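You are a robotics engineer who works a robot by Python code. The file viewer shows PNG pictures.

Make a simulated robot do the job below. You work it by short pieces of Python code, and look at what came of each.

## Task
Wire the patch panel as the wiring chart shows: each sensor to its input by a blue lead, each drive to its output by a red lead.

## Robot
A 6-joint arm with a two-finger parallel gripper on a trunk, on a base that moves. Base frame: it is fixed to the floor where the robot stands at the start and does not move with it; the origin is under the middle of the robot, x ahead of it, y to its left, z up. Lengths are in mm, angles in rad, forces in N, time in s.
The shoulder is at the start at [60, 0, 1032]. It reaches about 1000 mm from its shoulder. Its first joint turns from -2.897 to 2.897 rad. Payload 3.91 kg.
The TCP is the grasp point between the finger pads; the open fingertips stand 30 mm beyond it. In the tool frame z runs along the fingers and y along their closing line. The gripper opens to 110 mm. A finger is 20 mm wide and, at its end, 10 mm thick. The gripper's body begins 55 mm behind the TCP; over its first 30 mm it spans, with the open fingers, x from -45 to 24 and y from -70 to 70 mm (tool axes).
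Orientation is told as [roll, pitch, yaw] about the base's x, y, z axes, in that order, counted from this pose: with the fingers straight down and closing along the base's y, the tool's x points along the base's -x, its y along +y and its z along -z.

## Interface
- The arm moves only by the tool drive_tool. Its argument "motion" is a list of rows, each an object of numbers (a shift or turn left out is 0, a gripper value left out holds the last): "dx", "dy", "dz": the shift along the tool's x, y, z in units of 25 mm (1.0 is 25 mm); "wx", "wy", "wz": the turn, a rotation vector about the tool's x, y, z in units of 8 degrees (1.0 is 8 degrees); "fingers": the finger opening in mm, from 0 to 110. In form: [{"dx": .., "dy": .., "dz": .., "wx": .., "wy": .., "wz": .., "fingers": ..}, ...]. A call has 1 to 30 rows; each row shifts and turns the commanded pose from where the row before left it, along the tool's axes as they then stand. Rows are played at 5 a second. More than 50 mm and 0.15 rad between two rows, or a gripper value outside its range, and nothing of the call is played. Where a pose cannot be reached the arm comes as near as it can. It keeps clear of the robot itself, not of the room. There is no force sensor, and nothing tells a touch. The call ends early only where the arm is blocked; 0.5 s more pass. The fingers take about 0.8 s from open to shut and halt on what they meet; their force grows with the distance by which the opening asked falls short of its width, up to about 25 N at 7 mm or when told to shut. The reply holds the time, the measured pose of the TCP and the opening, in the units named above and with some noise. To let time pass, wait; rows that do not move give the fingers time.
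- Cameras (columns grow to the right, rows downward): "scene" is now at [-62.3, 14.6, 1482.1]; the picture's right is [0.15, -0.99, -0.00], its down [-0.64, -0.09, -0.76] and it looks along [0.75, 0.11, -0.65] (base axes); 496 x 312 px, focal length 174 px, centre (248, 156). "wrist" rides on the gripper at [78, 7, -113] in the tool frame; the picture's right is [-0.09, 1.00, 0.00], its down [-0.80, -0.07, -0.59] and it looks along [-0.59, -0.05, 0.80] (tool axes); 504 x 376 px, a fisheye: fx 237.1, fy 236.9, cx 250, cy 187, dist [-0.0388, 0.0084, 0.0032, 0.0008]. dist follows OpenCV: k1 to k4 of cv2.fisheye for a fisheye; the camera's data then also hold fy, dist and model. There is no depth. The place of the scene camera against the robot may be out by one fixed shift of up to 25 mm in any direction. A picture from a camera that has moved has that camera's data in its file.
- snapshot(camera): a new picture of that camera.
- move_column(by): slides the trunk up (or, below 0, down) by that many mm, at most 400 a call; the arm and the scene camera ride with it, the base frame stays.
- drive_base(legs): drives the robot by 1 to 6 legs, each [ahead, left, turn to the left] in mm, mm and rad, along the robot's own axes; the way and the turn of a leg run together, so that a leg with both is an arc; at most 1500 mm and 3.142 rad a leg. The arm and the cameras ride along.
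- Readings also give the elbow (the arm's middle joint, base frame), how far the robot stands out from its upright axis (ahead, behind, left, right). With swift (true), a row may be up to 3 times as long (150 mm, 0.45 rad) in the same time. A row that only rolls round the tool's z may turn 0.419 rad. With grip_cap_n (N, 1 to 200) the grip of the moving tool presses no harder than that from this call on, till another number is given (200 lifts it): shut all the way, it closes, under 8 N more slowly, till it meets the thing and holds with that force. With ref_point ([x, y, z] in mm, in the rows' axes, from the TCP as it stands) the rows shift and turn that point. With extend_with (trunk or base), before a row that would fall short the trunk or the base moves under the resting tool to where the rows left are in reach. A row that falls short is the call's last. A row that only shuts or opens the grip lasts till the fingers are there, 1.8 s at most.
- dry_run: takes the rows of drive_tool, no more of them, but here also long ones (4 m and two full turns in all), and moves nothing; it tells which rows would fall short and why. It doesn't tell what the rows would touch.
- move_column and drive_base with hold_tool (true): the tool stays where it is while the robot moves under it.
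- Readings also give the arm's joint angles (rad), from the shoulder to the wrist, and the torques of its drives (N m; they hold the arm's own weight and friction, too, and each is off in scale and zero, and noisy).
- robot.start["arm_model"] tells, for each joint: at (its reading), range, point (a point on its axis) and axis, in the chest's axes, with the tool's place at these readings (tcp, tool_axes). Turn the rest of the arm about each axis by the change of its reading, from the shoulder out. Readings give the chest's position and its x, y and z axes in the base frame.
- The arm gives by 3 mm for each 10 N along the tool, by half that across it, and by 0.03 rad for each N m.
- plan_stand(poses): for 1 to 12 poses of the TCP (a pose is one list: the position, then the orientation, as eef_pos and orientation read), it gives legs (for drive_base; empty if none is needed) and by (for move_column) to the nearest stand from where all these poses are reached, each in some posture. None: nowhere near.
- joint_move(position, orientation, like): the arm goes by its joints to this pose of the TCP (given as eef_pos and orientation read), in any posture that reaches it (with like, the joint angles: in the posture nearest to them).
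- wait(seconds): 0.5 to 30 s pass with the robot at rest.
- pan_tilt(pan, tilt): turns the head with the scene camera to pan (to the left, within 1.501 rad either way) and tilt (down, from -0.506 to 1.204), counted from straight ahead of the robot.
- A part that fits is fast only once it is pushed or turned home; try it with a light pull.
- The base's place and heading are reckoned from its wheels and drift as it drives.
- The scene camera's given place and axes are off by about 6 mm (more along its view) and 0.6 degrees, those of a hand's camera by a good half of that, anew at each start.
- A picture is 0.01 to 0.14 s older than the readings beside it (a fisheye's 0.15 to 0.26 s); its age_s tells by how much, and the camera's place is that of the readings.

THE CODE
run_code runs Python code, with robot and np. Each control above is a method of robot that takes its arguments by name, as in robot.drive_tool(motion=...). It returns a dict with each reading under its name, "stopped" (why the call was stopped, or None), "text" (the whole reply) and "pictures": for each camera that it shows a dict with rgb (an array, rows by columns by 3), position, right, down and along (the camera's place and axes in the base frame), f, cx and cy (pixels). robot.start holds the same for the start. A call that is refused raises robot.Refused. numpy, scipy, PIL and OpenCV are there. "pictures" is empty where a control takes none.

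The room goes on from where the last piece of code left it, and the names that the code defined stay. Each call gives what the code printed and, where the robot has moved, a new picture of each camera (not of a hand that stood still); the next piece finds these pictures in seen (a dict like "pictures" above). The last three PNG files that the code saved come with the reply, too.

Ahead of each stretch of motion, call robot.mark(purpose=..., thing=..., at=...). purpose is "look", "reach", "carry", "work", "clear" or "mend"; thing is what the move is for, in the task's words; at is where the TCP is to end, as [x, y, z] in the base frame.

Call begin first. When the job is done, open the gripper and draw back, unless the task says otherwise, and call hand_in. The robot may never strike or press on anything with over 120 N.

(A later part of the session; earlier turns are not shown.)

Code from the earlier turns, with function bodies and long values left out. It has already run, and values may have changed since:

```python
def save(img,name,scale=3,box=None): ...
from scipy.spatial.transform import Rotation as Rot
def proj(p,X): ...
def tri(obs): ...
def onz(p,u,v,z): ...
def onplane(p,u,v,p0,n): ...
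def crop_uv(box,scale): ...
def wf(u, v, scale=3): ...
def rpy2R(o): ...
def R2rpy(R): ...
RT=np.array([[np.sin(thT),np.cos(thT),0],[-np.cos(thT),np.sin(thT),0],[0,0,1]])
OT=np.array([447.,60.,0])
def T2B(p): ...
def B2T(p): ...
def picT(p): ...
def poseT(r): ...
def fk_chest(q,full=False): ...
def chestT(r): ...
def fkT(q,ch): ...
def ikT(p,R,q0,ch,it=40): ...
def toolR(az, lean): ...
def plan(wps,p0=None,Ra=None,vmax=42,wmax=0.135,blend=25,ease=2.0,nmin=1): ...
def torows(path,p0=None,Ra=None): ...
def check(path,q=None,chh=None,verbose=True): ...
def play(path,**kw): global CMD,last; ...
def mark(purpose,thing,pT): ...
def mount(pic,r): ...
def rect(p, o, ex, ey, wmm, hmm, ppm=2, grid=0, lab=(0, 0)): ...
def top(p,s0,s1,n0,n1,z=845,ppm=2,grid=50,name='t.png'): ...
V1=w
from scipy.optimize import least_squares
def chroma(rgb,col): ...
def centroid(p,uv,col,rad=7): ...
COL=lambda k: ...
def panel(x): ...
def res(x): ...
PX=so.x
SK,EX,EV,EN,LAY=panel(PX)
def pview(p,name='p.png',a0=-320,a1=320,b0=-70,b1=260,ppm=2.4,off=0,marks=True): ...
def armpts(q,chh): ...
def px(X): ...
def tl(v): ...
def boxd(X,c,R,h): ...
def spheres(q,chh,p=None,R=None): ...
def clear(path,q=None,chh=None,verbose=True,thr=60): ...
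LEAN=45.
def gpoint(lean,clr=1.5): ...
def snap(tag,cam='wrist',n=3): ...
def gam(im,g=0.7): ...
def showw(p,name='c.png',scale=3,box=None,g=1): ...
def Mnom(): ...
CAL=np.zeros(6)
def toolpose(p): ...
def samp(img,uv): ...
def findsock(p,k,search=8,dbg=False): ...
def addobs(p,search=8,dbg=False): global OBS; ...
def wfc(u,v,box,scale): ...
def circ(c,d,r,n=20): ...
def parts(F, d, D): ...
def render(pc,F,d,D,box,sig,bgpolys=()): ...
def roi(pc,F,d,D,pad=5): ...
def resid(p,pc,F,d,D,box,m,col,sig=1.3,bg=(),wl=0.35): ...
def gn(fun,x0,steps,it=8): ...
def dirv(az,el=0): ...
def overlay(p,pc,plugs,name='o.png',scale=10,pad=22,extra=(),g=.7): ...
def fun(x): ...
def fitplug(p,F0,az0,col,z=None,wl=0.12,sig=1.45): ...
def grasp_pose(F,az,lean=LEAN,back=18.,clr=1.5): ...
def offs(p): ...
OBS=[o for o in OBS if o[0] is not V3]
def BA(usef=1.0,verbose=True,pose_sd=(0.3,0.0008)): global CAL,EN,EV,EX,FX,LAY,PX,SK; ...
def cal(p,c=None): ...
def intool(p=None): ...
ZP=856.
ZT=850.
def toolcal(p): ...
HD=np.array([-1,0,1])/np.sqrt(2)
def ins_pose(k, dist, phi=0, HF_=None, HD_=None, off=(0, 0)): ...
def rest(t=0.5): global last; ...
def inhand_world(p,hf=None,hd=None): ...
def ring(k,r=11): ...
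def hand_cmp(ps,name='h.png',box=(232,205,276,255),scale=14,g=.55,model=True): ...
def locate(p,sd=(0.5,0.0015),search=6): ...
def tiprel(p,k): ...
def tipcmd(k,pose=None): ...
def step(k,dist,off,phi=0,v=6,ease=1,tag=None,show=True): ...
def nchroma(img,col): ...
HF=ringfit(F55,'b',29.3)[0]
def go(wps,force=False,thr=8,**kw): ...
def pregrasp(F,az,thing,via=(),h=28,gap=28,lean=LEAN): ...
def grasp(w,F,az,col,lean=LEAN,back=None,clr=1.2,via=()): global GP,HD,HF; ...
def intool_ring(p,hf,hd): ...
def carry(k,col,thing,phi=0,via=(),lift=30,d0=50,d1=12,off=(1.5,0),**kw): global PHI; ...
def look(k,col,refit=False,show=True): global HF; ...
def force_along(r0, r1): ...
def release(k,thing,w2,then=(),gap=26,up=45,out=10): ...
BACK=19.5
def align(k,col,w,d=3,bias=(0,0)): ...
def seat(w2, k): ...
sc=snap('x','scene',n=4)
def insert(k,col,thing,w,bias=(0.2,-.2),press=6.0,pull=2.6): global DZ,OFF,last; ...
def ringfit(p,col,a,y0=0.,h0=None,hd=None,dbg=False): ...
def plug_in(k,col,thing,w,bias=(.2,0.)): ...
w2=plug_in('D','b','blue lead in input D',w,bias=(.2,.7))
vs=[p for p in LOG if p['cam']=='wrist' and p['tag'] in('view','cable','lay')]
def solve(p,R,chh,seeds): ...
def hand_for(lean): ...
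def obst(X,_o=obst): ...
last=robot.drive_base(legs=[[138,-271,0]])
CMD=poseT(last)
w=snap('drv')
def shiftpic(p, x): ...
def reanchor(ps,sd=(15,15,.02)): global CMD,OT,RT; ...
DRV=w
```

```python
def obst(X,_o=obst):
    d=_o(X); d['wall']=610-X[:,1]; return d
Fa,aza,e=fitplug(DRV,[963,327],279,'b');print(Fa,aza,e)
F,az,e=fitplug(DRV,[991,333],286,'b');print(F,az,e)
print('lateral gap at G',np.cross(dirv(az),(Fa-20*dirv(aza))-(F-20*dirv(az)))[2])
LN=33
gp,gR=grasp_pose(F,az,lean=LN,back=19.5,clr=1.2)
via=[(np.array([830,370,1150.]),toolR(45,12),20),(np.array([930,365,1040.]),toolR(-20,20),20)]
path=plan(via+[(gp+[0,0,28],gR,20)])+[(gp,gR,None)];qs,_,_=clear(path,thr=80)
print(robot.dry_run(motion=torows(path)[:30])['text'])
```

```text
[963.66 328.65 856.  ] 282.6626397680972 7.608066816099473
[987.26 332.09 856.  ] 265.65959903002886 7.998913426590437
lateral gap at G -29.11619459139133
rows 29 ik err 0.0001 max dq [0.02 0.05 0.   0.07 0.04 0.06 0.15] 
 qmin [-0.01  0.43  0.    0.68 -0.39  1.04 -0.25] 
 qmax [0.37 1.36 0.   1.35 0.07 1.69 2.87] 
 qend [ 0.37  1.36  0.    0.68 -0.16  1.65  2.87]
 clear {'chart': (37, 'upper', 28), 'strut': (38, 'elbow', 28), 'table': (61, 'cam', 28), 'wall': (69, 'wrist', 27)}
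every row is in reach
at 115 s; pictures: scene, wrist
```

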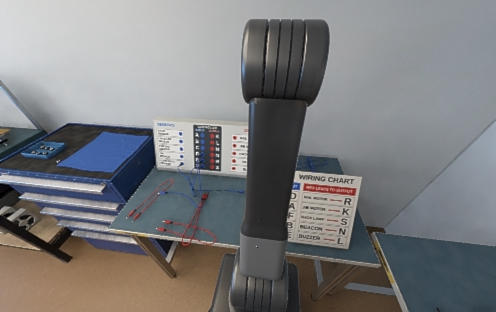

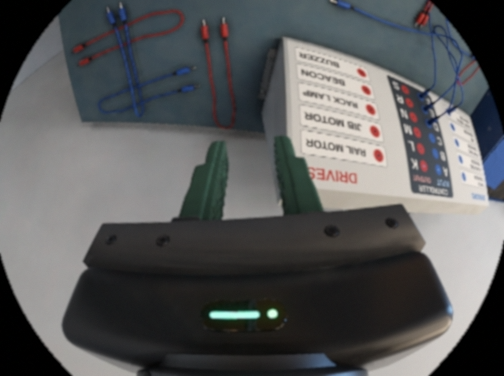

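```python
ct,e=tri([(cal(V1),*wf(1268,372)),(cal(vs[2]),*wf(1415,180)),(cal(vs[4]),*wf(1350,70))]);print(ct,e)
assert ct[2]<1135 and ct[1]<185
F=np.array([991,333,ZP]);az=286
w=pregrasp(F,az,'blue lead behind the chart, first plug',via=via,gap=20,lean=LN)
showw(w,g=.8)
F,az,e=fitplug(w,F,az,'b');print(F,az,e)
Fa,aza,e=fitplug(w,[963.5,328],281,'b');print(Fa,aza,e)
print('lateral gap at G',np.cross(dirv(az),(Fa-20*dirv(aza))-(F-20*dirv(az)))[2])
overlay(w,cal(w),[(F,dirv(az)),(Fa,dirv(aza))],'o2.png',7,22);
```

```text
[ 625.59  203.27 1115.27] [12.993502016325817, 2.2090324638718806, 11.051685989609267]
Traceback (most recent call last):
  File "code67", line 3, in <module>
    assert ct[2]<1135 and ct[1]<185
           ^^^^^^^^^^^^^^^^^^^^^^^^
AssertionError
at 115 s; pictures: none, as the robot has not moved
```

```python
print(tri([(cal(vs[2]),*wf(1415,180)),(cal(vs[4]),*wf(1350,70))]))
print('foot',onz(cal(vs[2]),*wf(1245,1024),851),onz(cal(vs[4]),*wf(1168,812),851),onz(cal(V1),*wf(1195,1088),851))
for p,uv in((vs[2],(1415,180)),(vs[4],(1350,70))): print(onplane(cal(p),*wf(*uv),np.array([605,0,0.]),np.array([1.,0,0])))
showw(vs[4],'c.png',4,(380,0,504,290),.8)
```

```text
(array([ 604.26,  190.  , 1116.09]), [1.0195440009280723, 1.0195440009286876])
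foot [608.16  39.7  851.  ] [608.17  42.98 851.  ] [605.6   43.68 851.  ]
[ 605.    190.57 1115.05]
[ 605.    191.15 1117.09]
at 115 s; pictures: c.png
```

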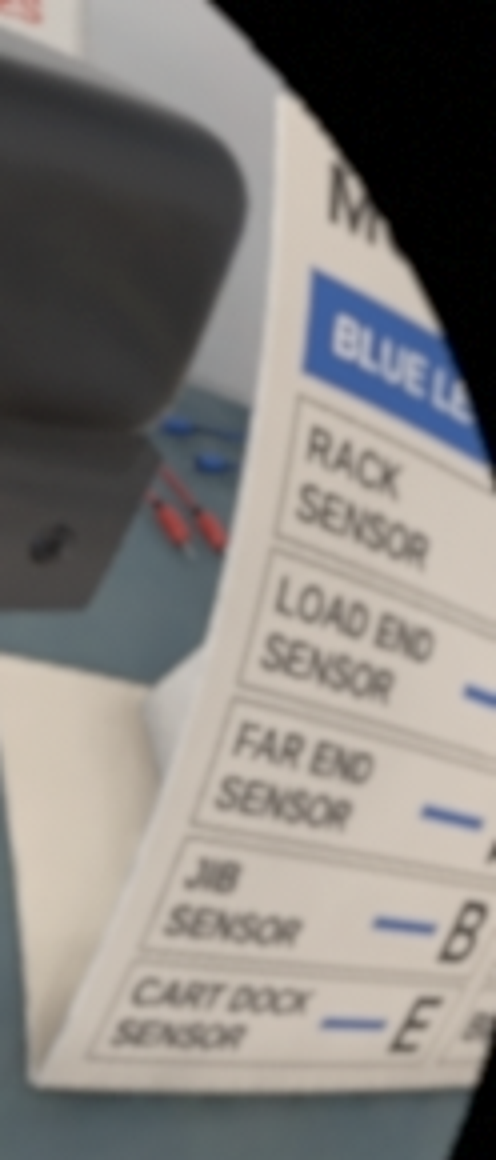

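```python
def obst(X):
    a=np.array([822,42,850.]);b=np.array([822,193,1119.]);u=(b-a)/np.linalg.norm(b-a);Rc=np.array([[1,0,0],u,np.cross([1,0,0],u)]).T
    d={}
    d['chart']=boxd(X,(a+b)/2,Rc,np.array([218,np.linalg.norm(b-a)/2,5]))
    d['strut']=np.maximum(boxd(X,np.array([822,140,960.]),np.eye(3),np.array([140,90,110.])),-(X-a)@np.array([0,u[2],-u[1]]))
    q=X-PX[:3]
    d['panel']=np.maximum(boxd(X,np.array([348.5,456,981.]),np.eye(3),np.array([308,104,131.])),q@EN)
    d['table']=np.maximum(X[:,2]-ZT,-10-X[:,1])
    d['cab']=np.maximum.reduce([X[:,0]+45,120-X[:,1],X[:,2]-970])
    d['wall']=610-X[:,1]
    return d
F=np.array([991,333,ZP]);az=286
via=[(np.array([830,385,1160.]),toolR(45,10),20),(np.array([930,375,1050.]),toolR(-20,18),20)]
gp,gR=grasp_pose(F,az,lean=LN,back=19.5,clr=1.2)
qs,_,b=clear(plan(via+[(gp+[0,0,28],gR,20)])+[(gp,gR,None)],thr=80)
assert min(v[0] for v in b.values())>18
w=pregrasp(F,az,'blue lead behind the chart, first plug',via=via,gap=20,lean=LN)
showw(w,g=.8)
F,az,e=fitplug(w,F,az,'b');print(F,az,e)
Fa,aza,e=fitplug(w,[963.5,328],281,'b');print(Fa,aza,e)
print('lateral gap at G',np.cross(dirv(az),(Fa-20*dirv(aza))-(F-20*dirv(az)))[2])
overlay(w,cal(w),[(F,dirv(az)),(Fa,dirv(aza))],'o2.png',7,22);
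```

```text
rows 27 ik err 0.0001 max dq [0.02 0.06 0.   0.07 0.04 0.06 0.14] 
 qmin [-0.01  0.43  0.    0.83 -0.37  1.11 -0.25] 
 qmax [0.31 1.31 0.   1.31 0.07 1.53 2.64] 
 qend [ 0.31  1.31  0.    0.83 -0.32  1.5   2.64]
 clear {'chart': (25, 'elbow', 26), 'strut': (37, 'elbow', 26), 'table': (61, 'cam', 26)}
rows 26 ik 0.0001 maxdq 0.14 {'chart': (34, 'elbow', 25)}
t 121.0 at [983.33 361.95 910.1 ] err [0.49 0.5  0.29] rot err deg [-0.03 -0.11  0.11] gap 20.3 q [0.309, 1.264, 0.0, 0.838, -0.318, 1.531, 2.628]
[991.58 331.18 856.  ] 289.886632198642 4.23448019084544
[962.61 325.41 856.  ] 280.9820042990151 7.8134122877928105
lateral gap at G -26.10840425635248
at 122 s; pictures: scene, wrist, c.png, o2.png
```

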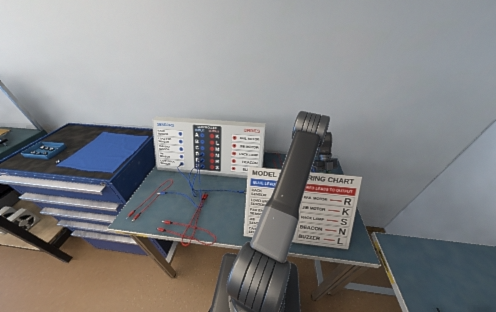

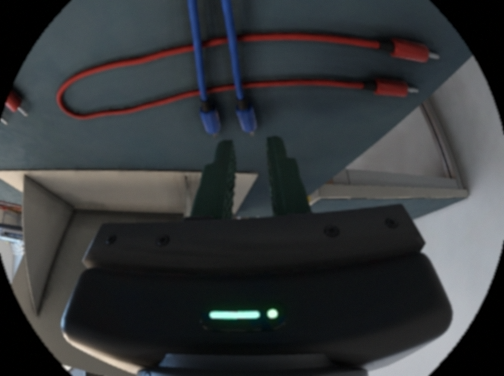

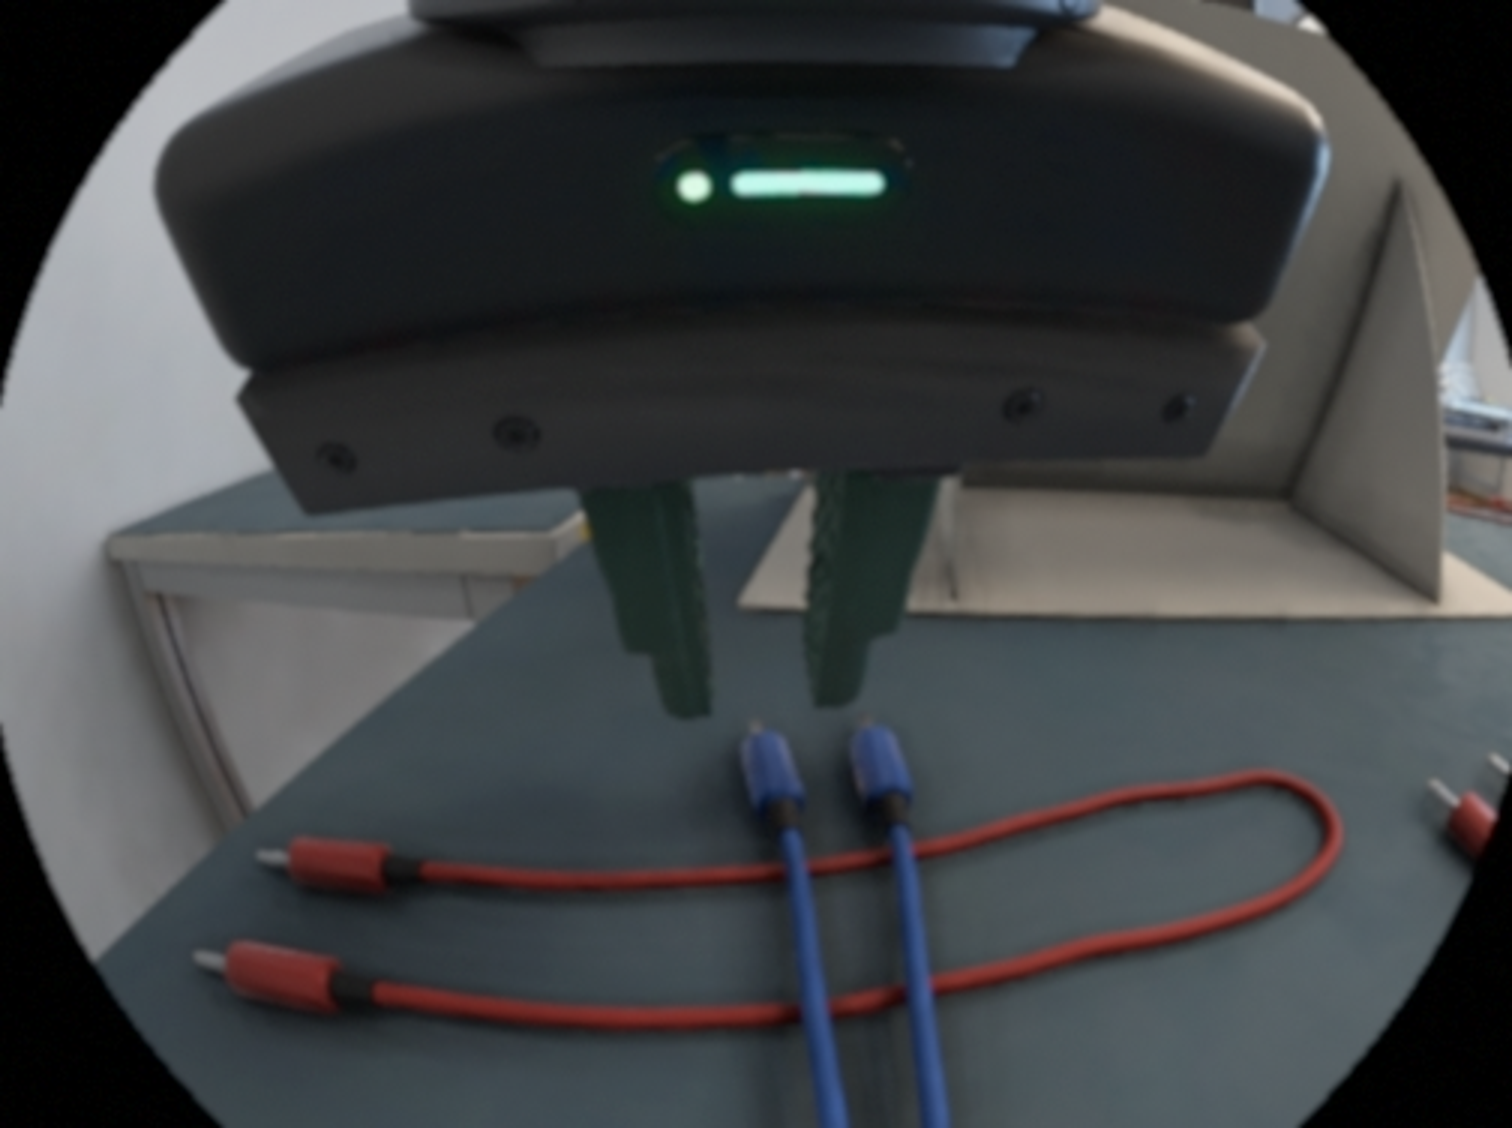

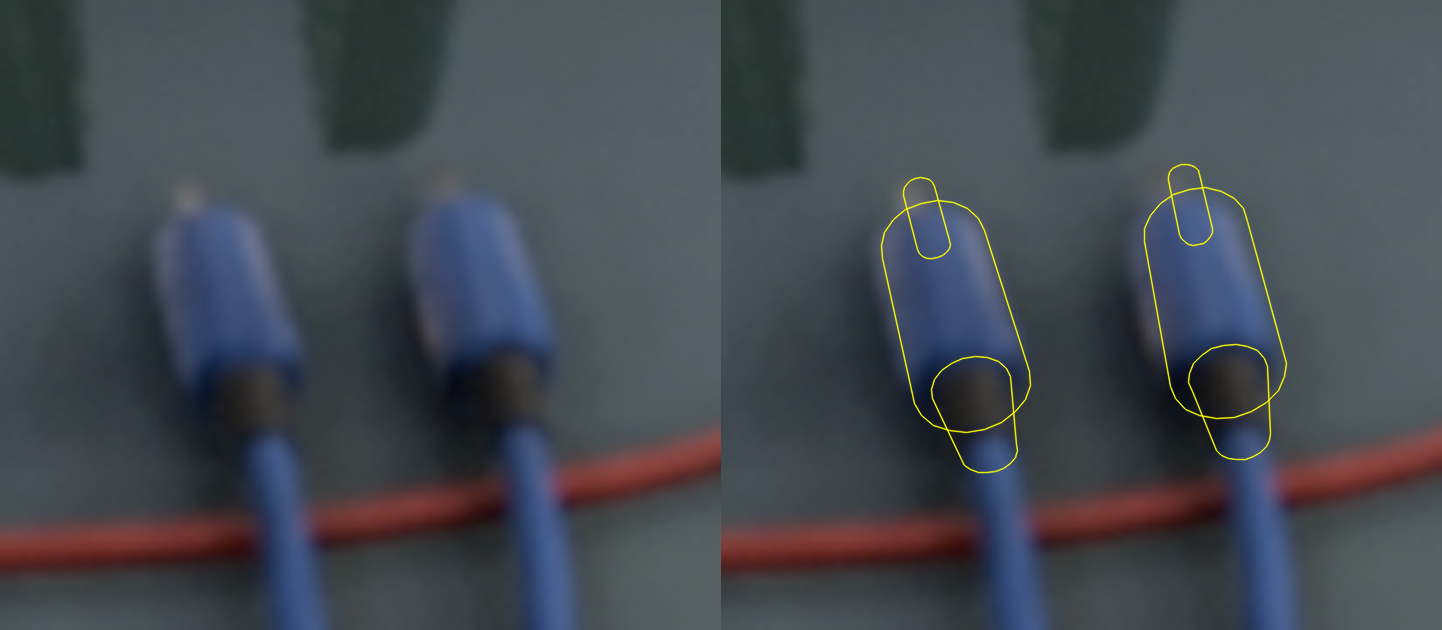

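```python
def grasp(w,F,az,col,lean=LEAN,back=None,clr=1.2,via=(),dy=0.):
    global HF,HD,GP
    t,R=toolcal(w);err=t-w['cmd'][0]
    gp,gR=grasp_pose(F,az,lean=lean,back=back or BACK,clr=clr);gp=gp+dy*gR[:,1]
    path=plan([(gp-err+[0,0,14],gR,None)]+[(gp-err,gR,None)],vmax=12,ease=1.)+[(gp-err,gR,0)]
    play(path);rest()
    g=snap('grip');g['psd']=(0.6,0.0012);locate(g);t,R=toolcal(g)
    l=np.radians(lean);HD=np.array([-np.cos(l),0,np.sin(l)])
    hf=R.T@(F-t);a=hf@HD+0.7
    HF,x,e=ringfit(g,col,a,hd=HD);HF[1]=-0.3
    print('gap',last['finger_gap'],'tool-target',t-gp,'a',round(a,1),'from table',hf,'ring',x,round(e,1),'HF',HF)
    GP=g;return g
g=grasp(w,F,az,'b',lean=LN,dy=2.3);hand_cmp([g],scale=12,box=(228,195,280,255))
```

```text
t 123.3 at [982.52 359.31 880.6 ] err [0.11 0.21 0.24] rot err deg [-0.28  0.1   0.16] gap 9.9 q [0.3, 1.299, 0.0, 0.867, -0.346, 1.457, 2.597]
gap 9.9 tool-target [-0.34  1.09 -0.54] a 31.3 from table [-11.88  -2.4   37.97] ring [ -0.72 -26.25] 6.6 HF [-11.99  -0.3   39.09]
at 124 s; pictures: scene, wrist, h.png
```

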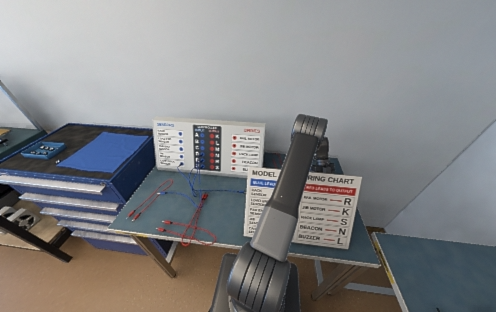

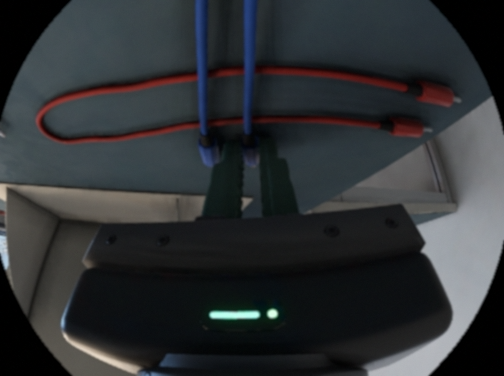

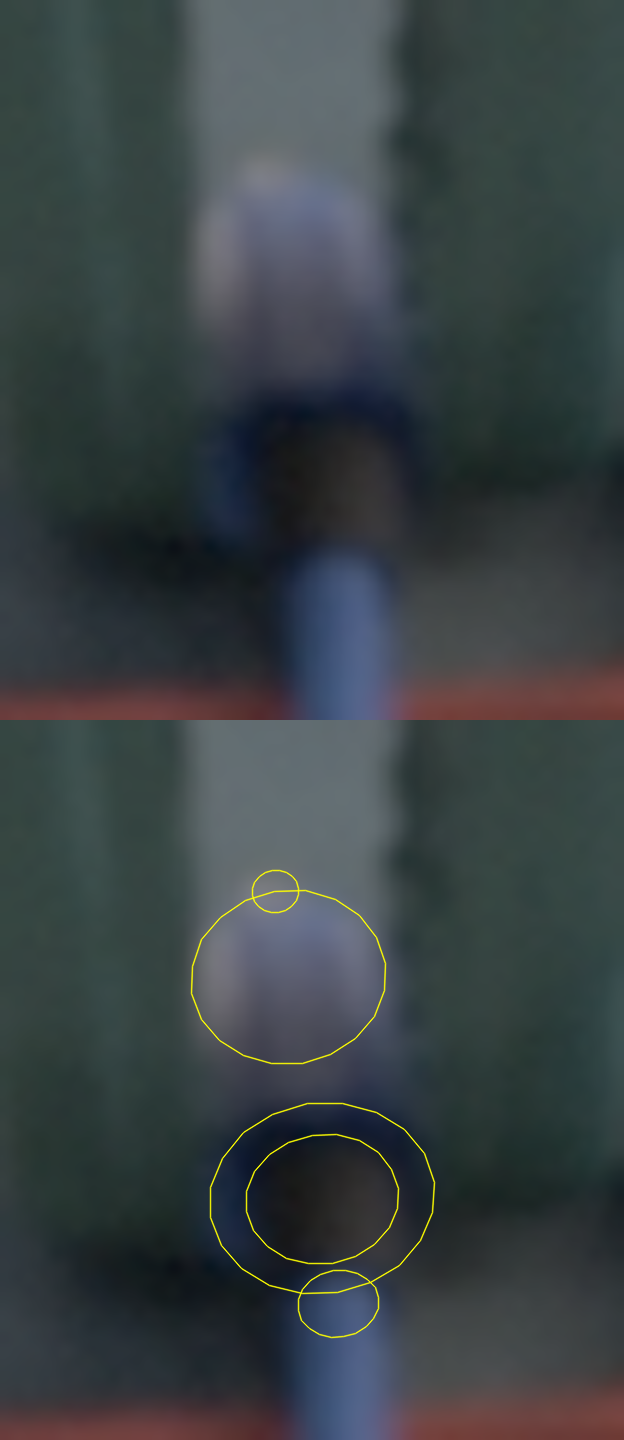

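```python
mark('carry','blue lead to input B',ins_pose('B',-12.5)[0])
go([(CMD[0]+[0,5,40],CMD[1],None,25),(np.array([975,395,1020.]),toolR(-15,20)),(np.array([960,410,1110.]),toolR(40,12)),(np.array([940,400,1190.]),toolR(88,8))]);rest()
w=snap('lift');showw(w,g=.75)
```

```text
rows 25 ik 0.0002 maxdq 0.16 {'chart': (25, 'elbow', 0), 'strut': (41, 'elbow', 0)}
t 129.3 at [ 940.23  400.33 1190.5 ] err [0.23 0.33 0.5 ] rot err deg [ 0.07 -0.29 -0.08] gap 10.0 q [0.333, 0.703, 0.0, 0.944, 0.04, 1.356, -0.321]
at 130 s; pictures: scene, wrist, c.png
```

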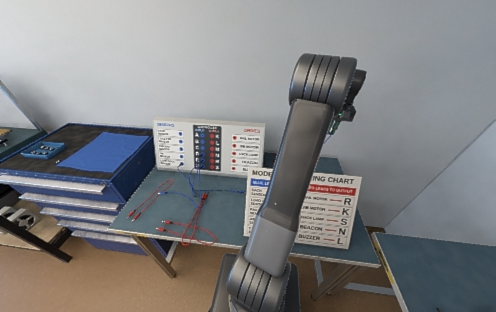

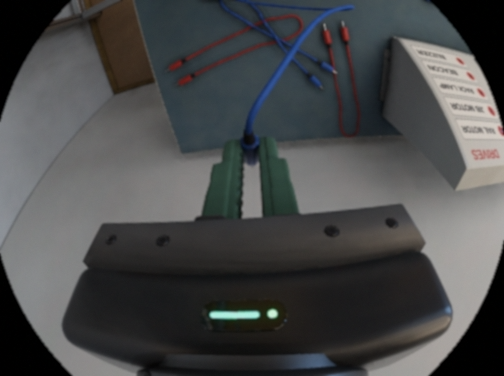

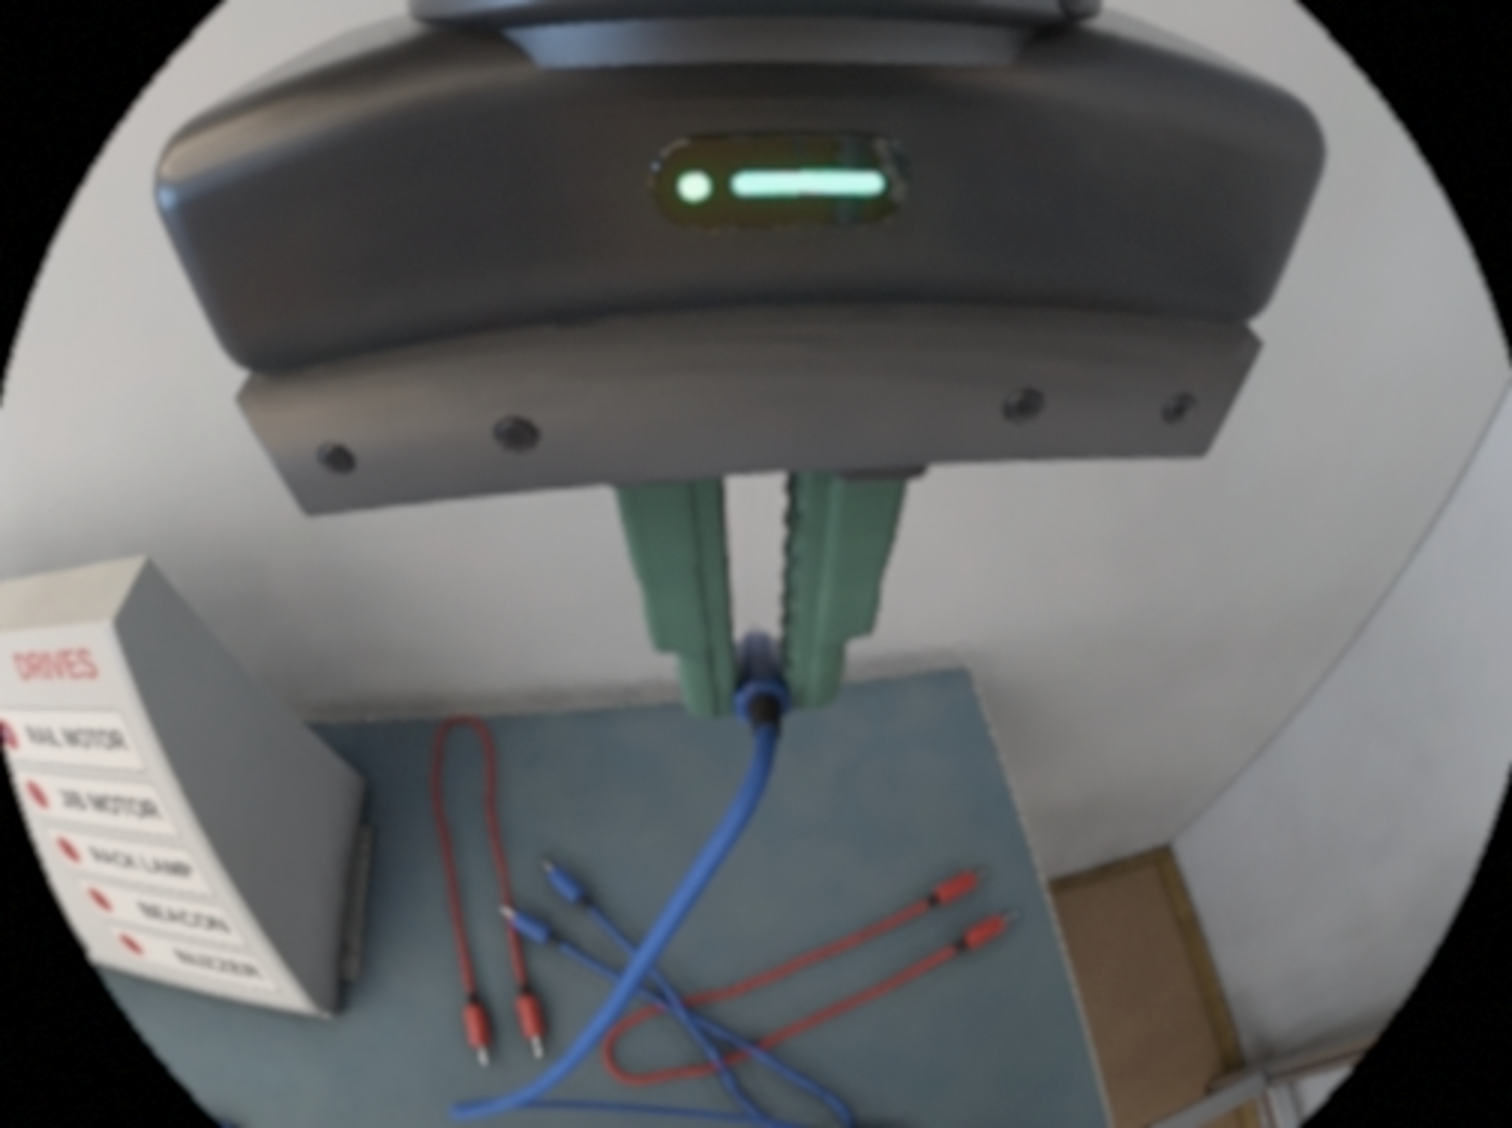

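```python
LIFT1=w
go([(np.array([930,340,1330.]),toolR(90,4),None,28),(np.array([900,320,1460.]),toolR(92,6),None,22)]);rest(1.0)
w=snap('lift',n=1);showw(w,g=.75)
sc=snap('x','scene',n=1);save(sc['rgb'],'a.png',5,(160,30,420,260))
```

```text
rows 14 ik 0.08 maxdq 0.07 {}
Traceback (most recent call last):
  File "code72", line 3, in <module>
    go([(np.array([930,340,1330.]),toolR(90,4),None,28),(np.array([900,320,1460.]),toolR(92,6),None,22)]);rest(1.0)
    ~~^^^^^^^^^^^^^^^^^^^^^^^^^^^^^^^^^^^^^^^^^^^^^^^^^^^^^^^^^^^^^^^^^^^^^^^^^^^^^^^^^^^^^^^^^^^^^^^^^^^
  File "code37", line 6, in go
    if (bad or wst>2e-3) and not force: raise RuntimeError('path not clear')
                                        ^^^^^^^^^^^^^^^^^^^^^^^^^^^^^^^^^^^^
RuntimeError: path not clear
at 130 s; pictures: none, as the robot has not moved
```

```python
go([(np.array([930,345,1330.]),toolR(90,14),None,28),(np.array([900,335,1450.]),toolR(92,24),None,22)]);rest(1.0)
w=snap('lift',n=1);showw(w,g=.75)
sc=snap('x','scene',n=1);save(sc['rgb'],'a.png',5,(160,30,420,260))
```

```text
rows 14 ik 0.0001 maxdq 0.04 {}
t 134.0 at [ 899.47  334.77 1451.2 ] err [-0.53 -0.23  1.2 ] rot err deg [-0.11  0.05 -0.17] gap 10.0 q [0.349, 0.407, 0.0, 0.691, 0.157, 1.655, -0.354]
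at 136 s; pictures: scene, wrist, c.png, a.png
```

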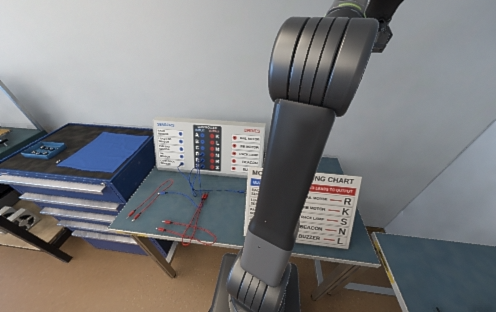

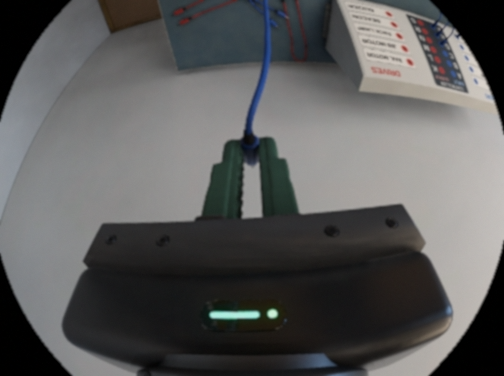

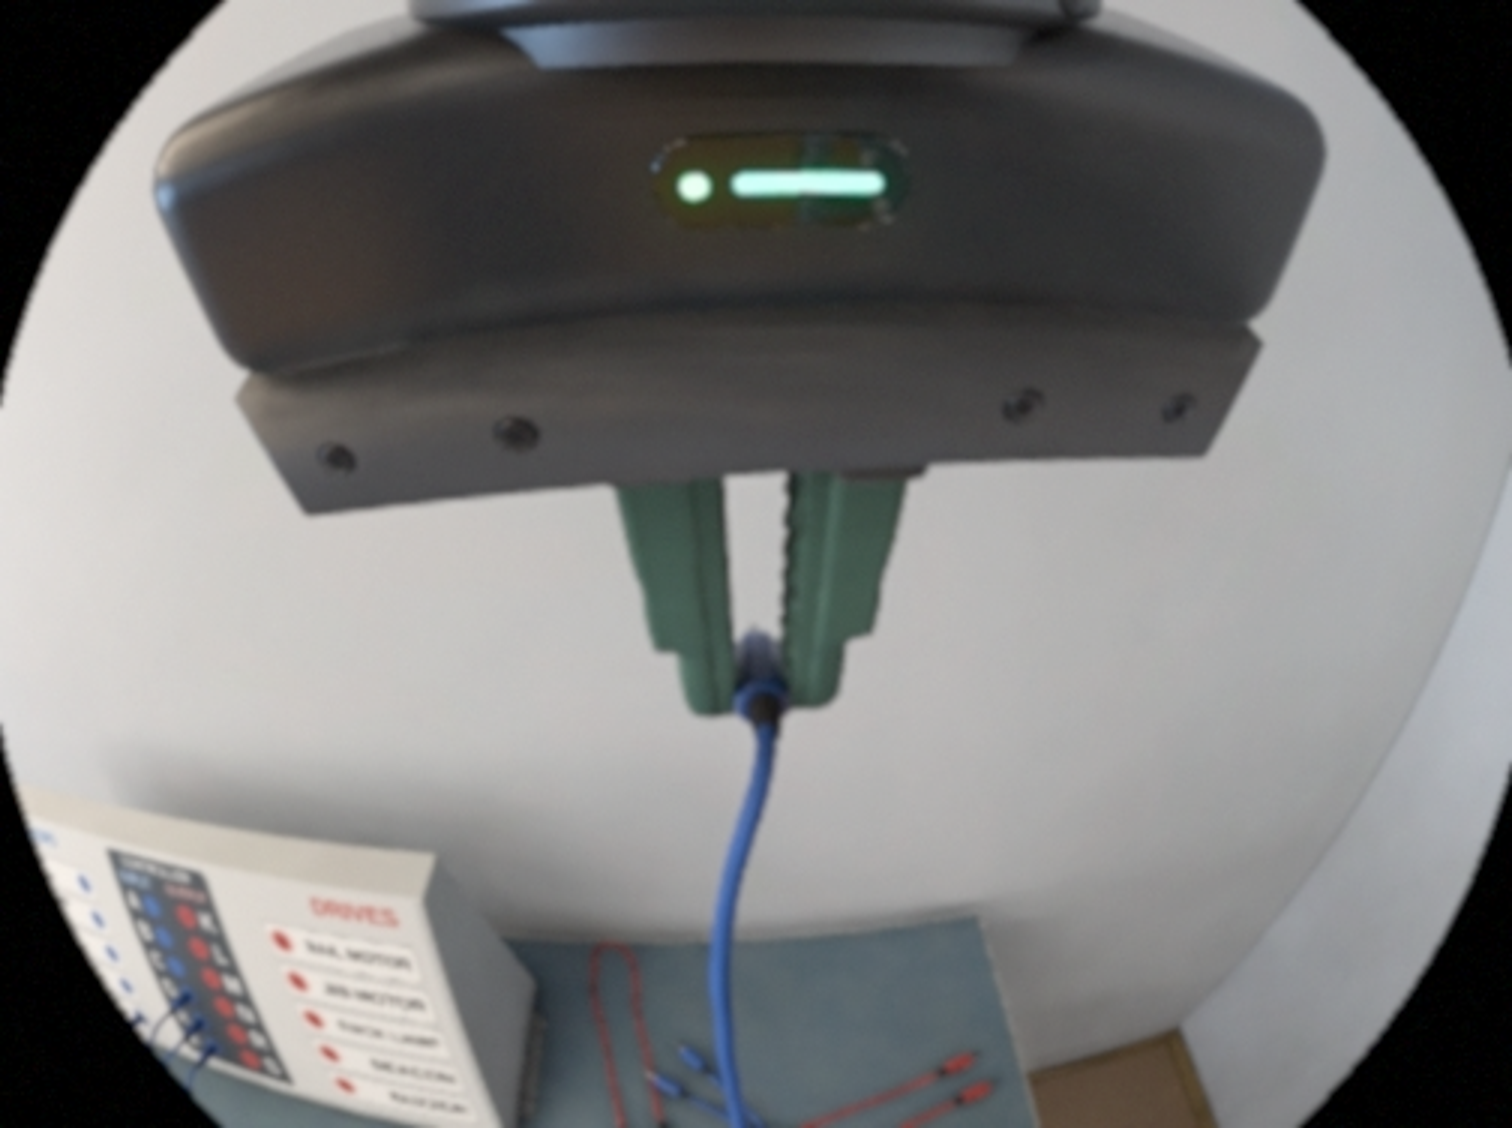

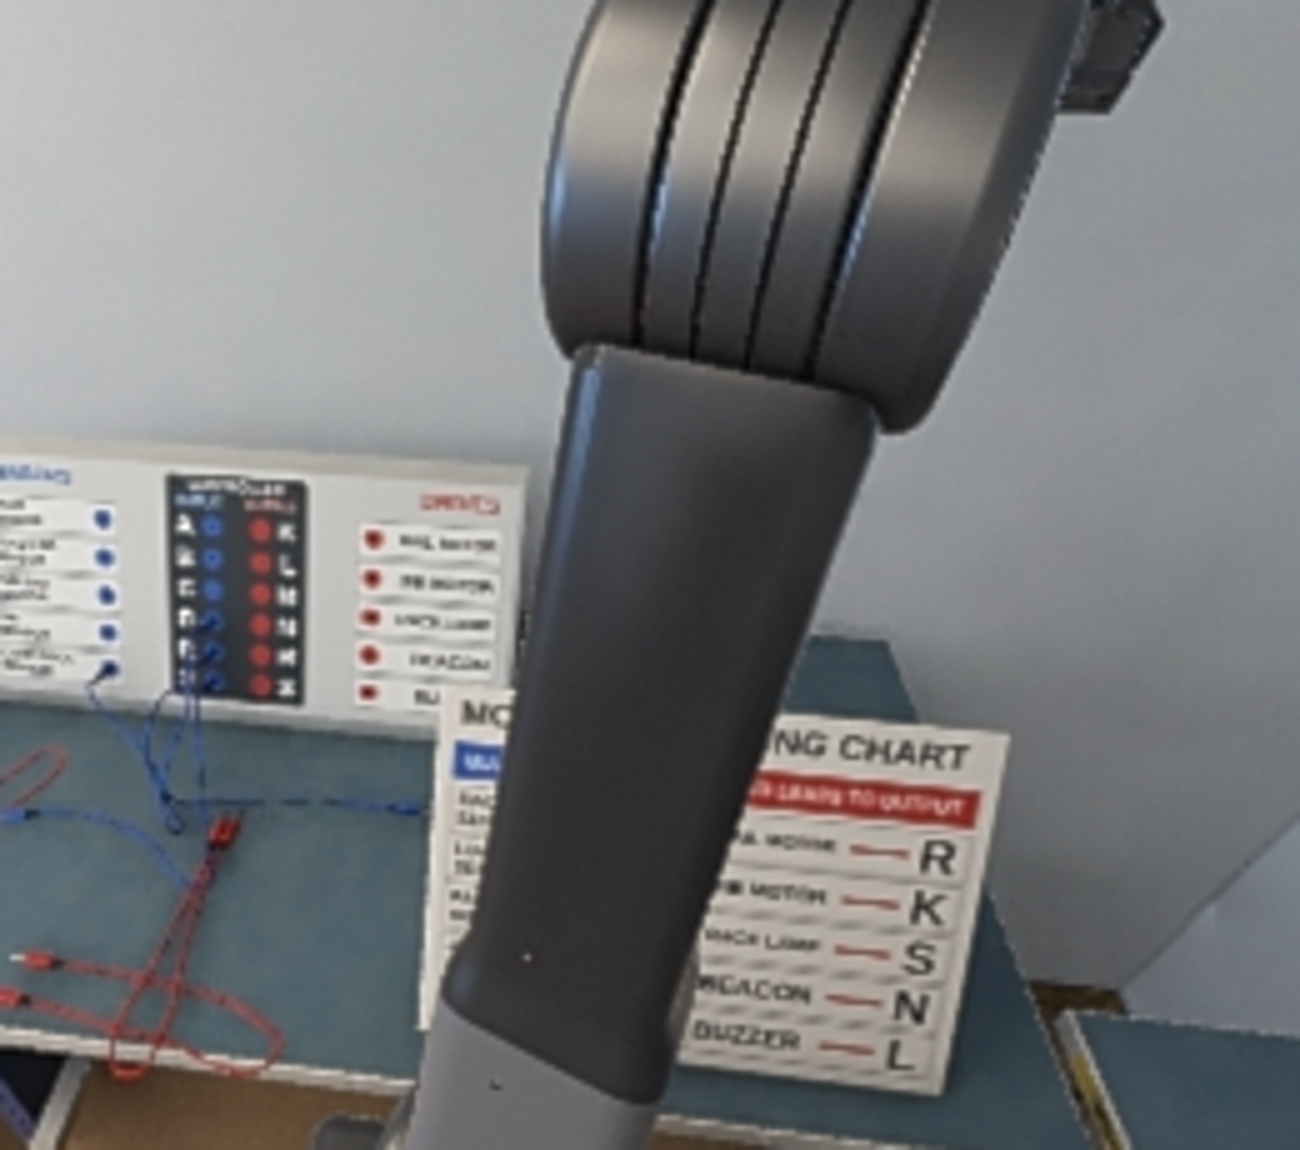

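```python
go([(np.array([580,330,1450.]),toolR(100,22),None,30),(np.array([500,170,1440.]),toolR(100,16),None,24)],ease=4);rest(0.5)
w=snap('lift',n=1);showw(w,g=.75)
sc=snap('x','scene',n=1);save(sc['rgb'],'a.png',5,(120,30,420,260))
```

```text
rows 23 ik 0.0002 maxdq 0.07 {}
t 143.9 at [ 499.43  168.17 1440.1 ] err [-0.57 -1.83  0.1 ] rot err deg [-0.03  0.11  0.26] gap 9.9 q [-0.742, 0.038, 0.0, 1.168, -0.143, 1.695, 0.513]
at 145 s; pictures: scene, wrist, c.png, a.png
```

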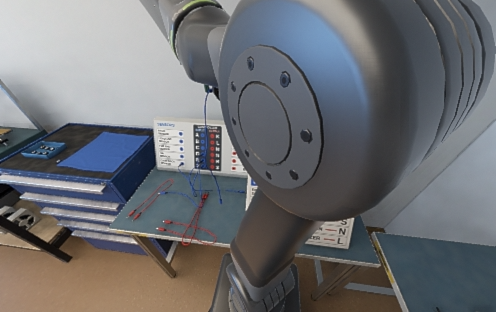

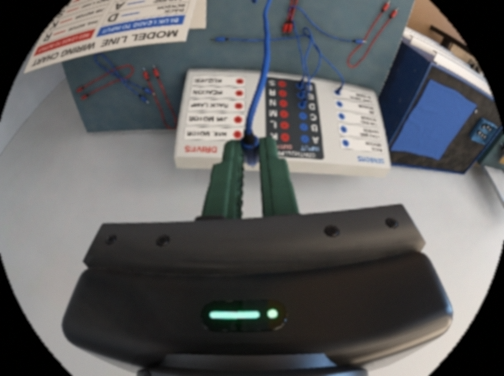

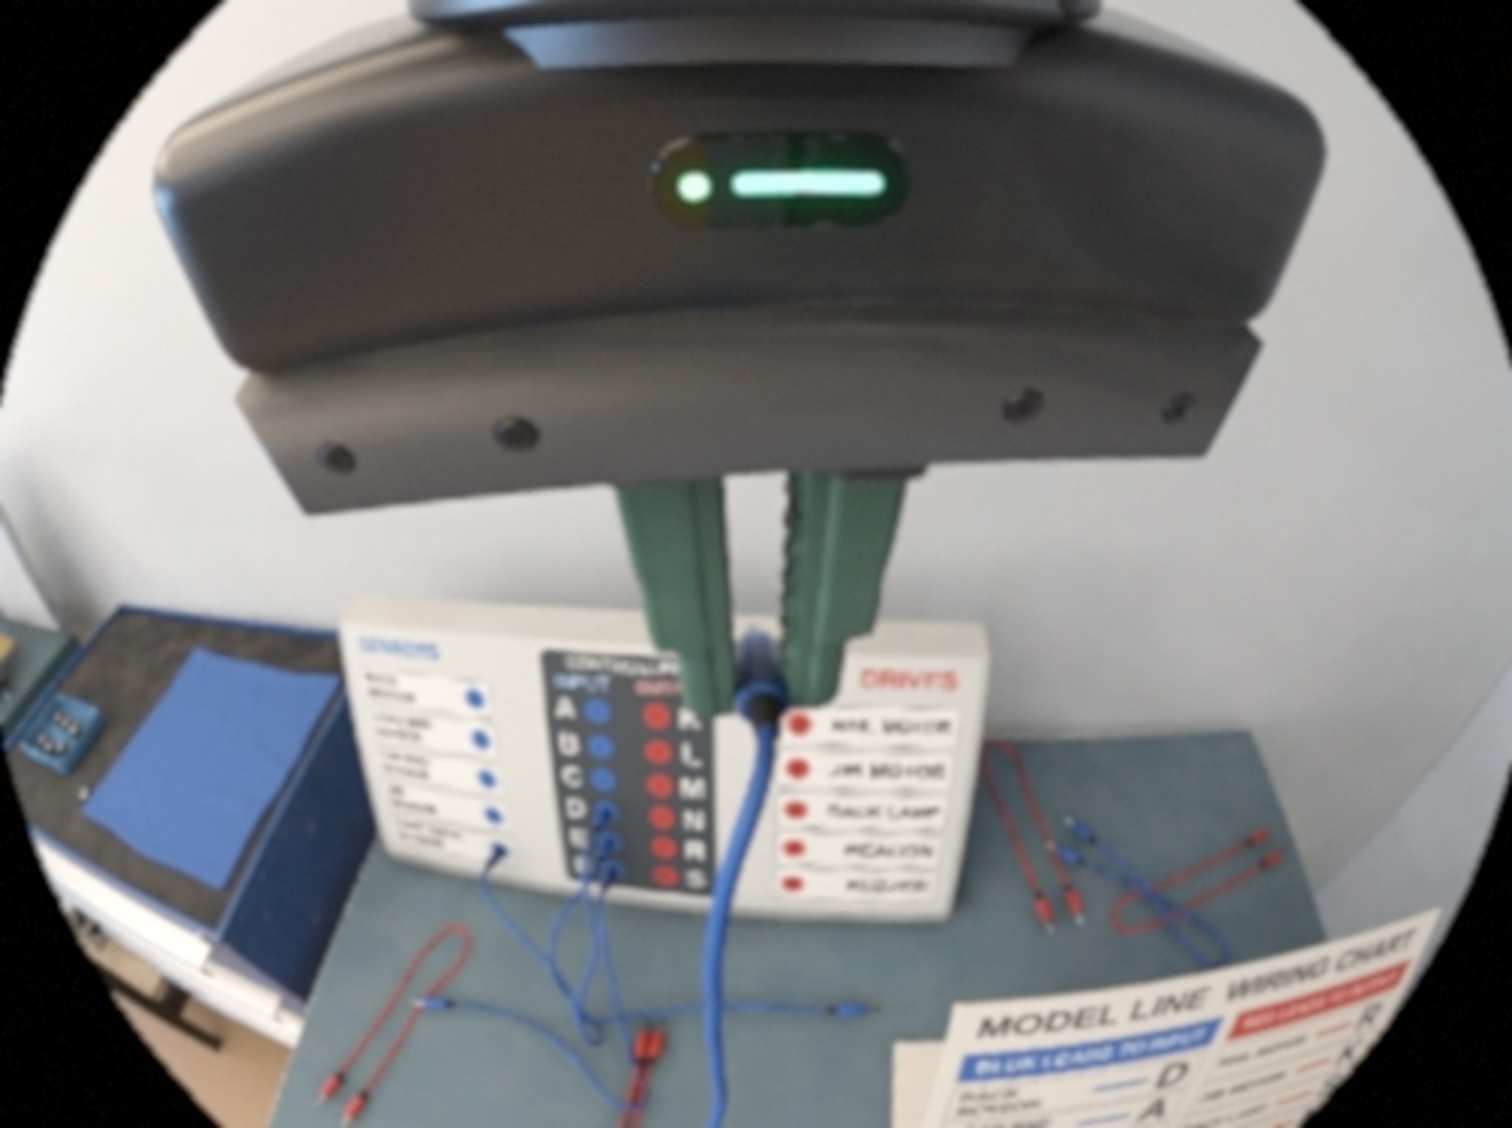

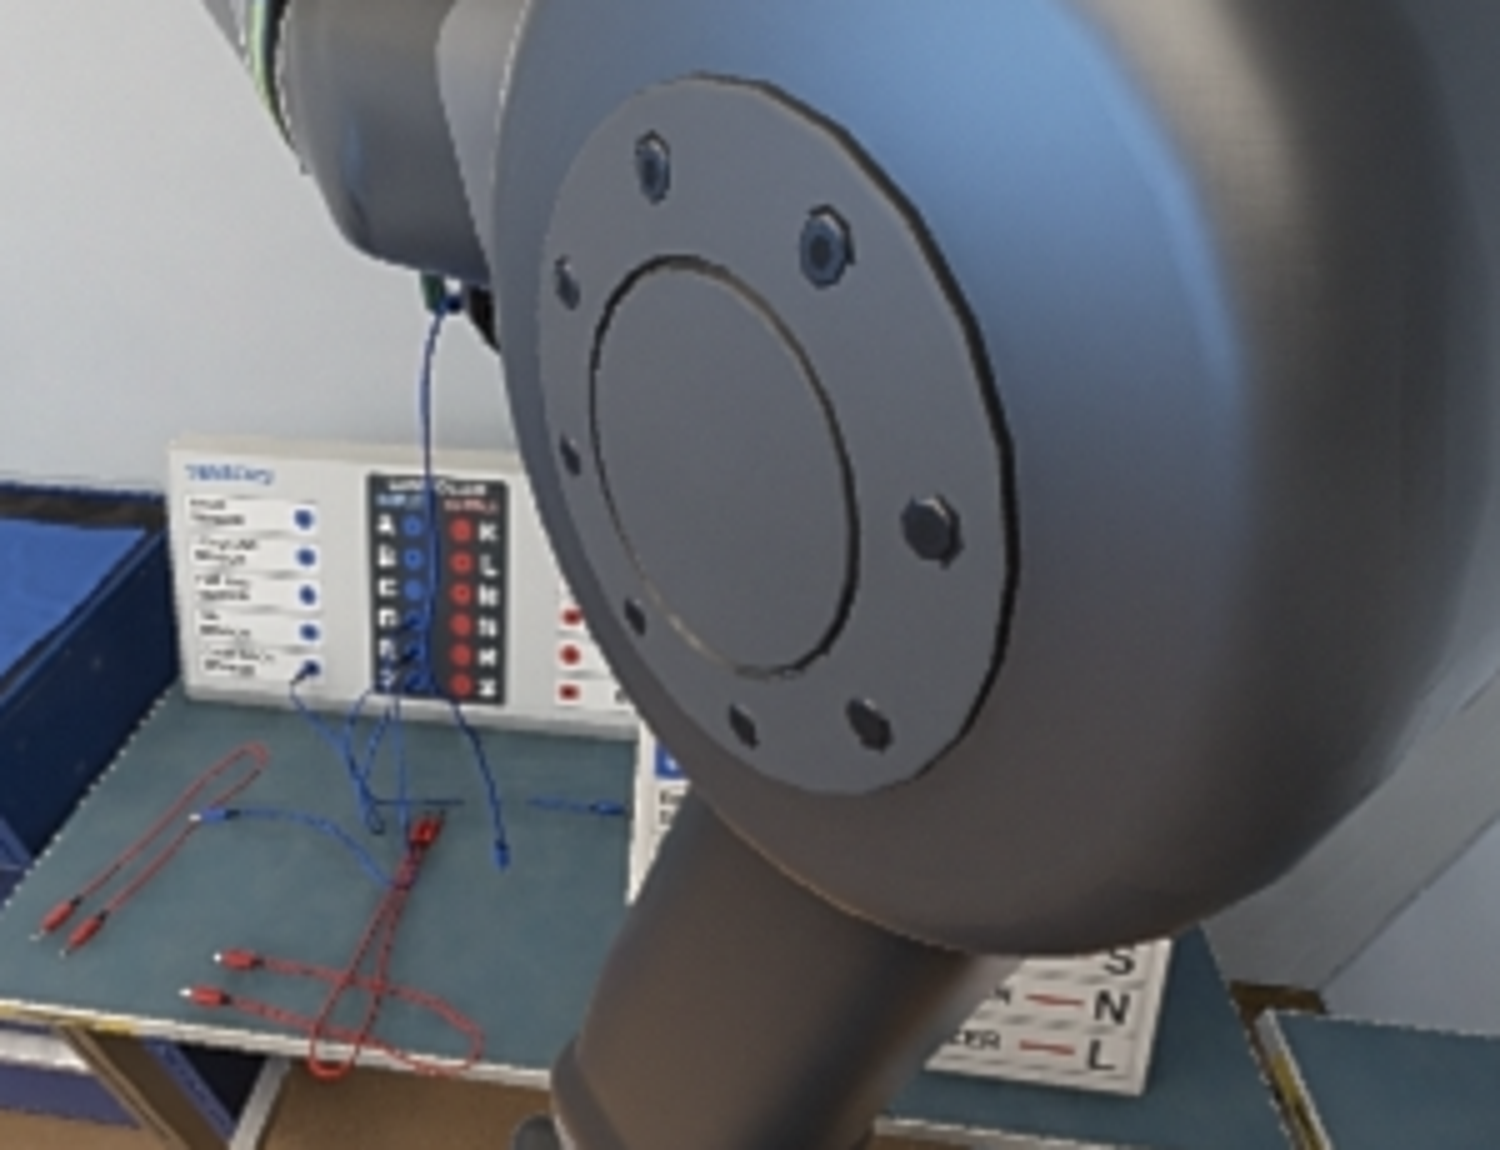

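```python
w=carry('B','b','blue lead to input B',lift=0,via=[(np.array([495,175,1370.]),toolR(98,14),None,24),(np.array([465,280,1230.]),toolR(95,10),None,30)],d1=8,off=(0,0))
hand_cmp([g,w],scale=9,box=(228,195,280,255));showw(w,g=.8)
```

```text
rows 20 ik 0.0001 maxdq 0.07 {'panel': (44, 'body', 19)}
t 150.7 at [ 321.92  399.18 1077.  ] err [ 0.64 -3.4  -0.02] rot err deg [ 0.06 -0.32  0.06] gap 9.9 q [-0.698, 0.894, 0.0, 0.962, -0.099, 1.18, 0.709]
ring [ -0.76 -26.96] 13.4 was [-11.99  -0.3   39.09]
B ['S', 'R', 'N', 'M', 'L', 'd5', 's4', 'd4', 's3', 'd3', 's2', 'd2', 'd1'] vis [ 1.22 -3.27 12.3 ] [ 0.08 -0.01] cmd [ 0.   -0.51  8.  ] tq [1.04, -26.11, 0.2, -9.09, -1.08, -0.14, -0.03]
at 151 s; pictures: scene, wrist, o2.png, h.png, c.png
```

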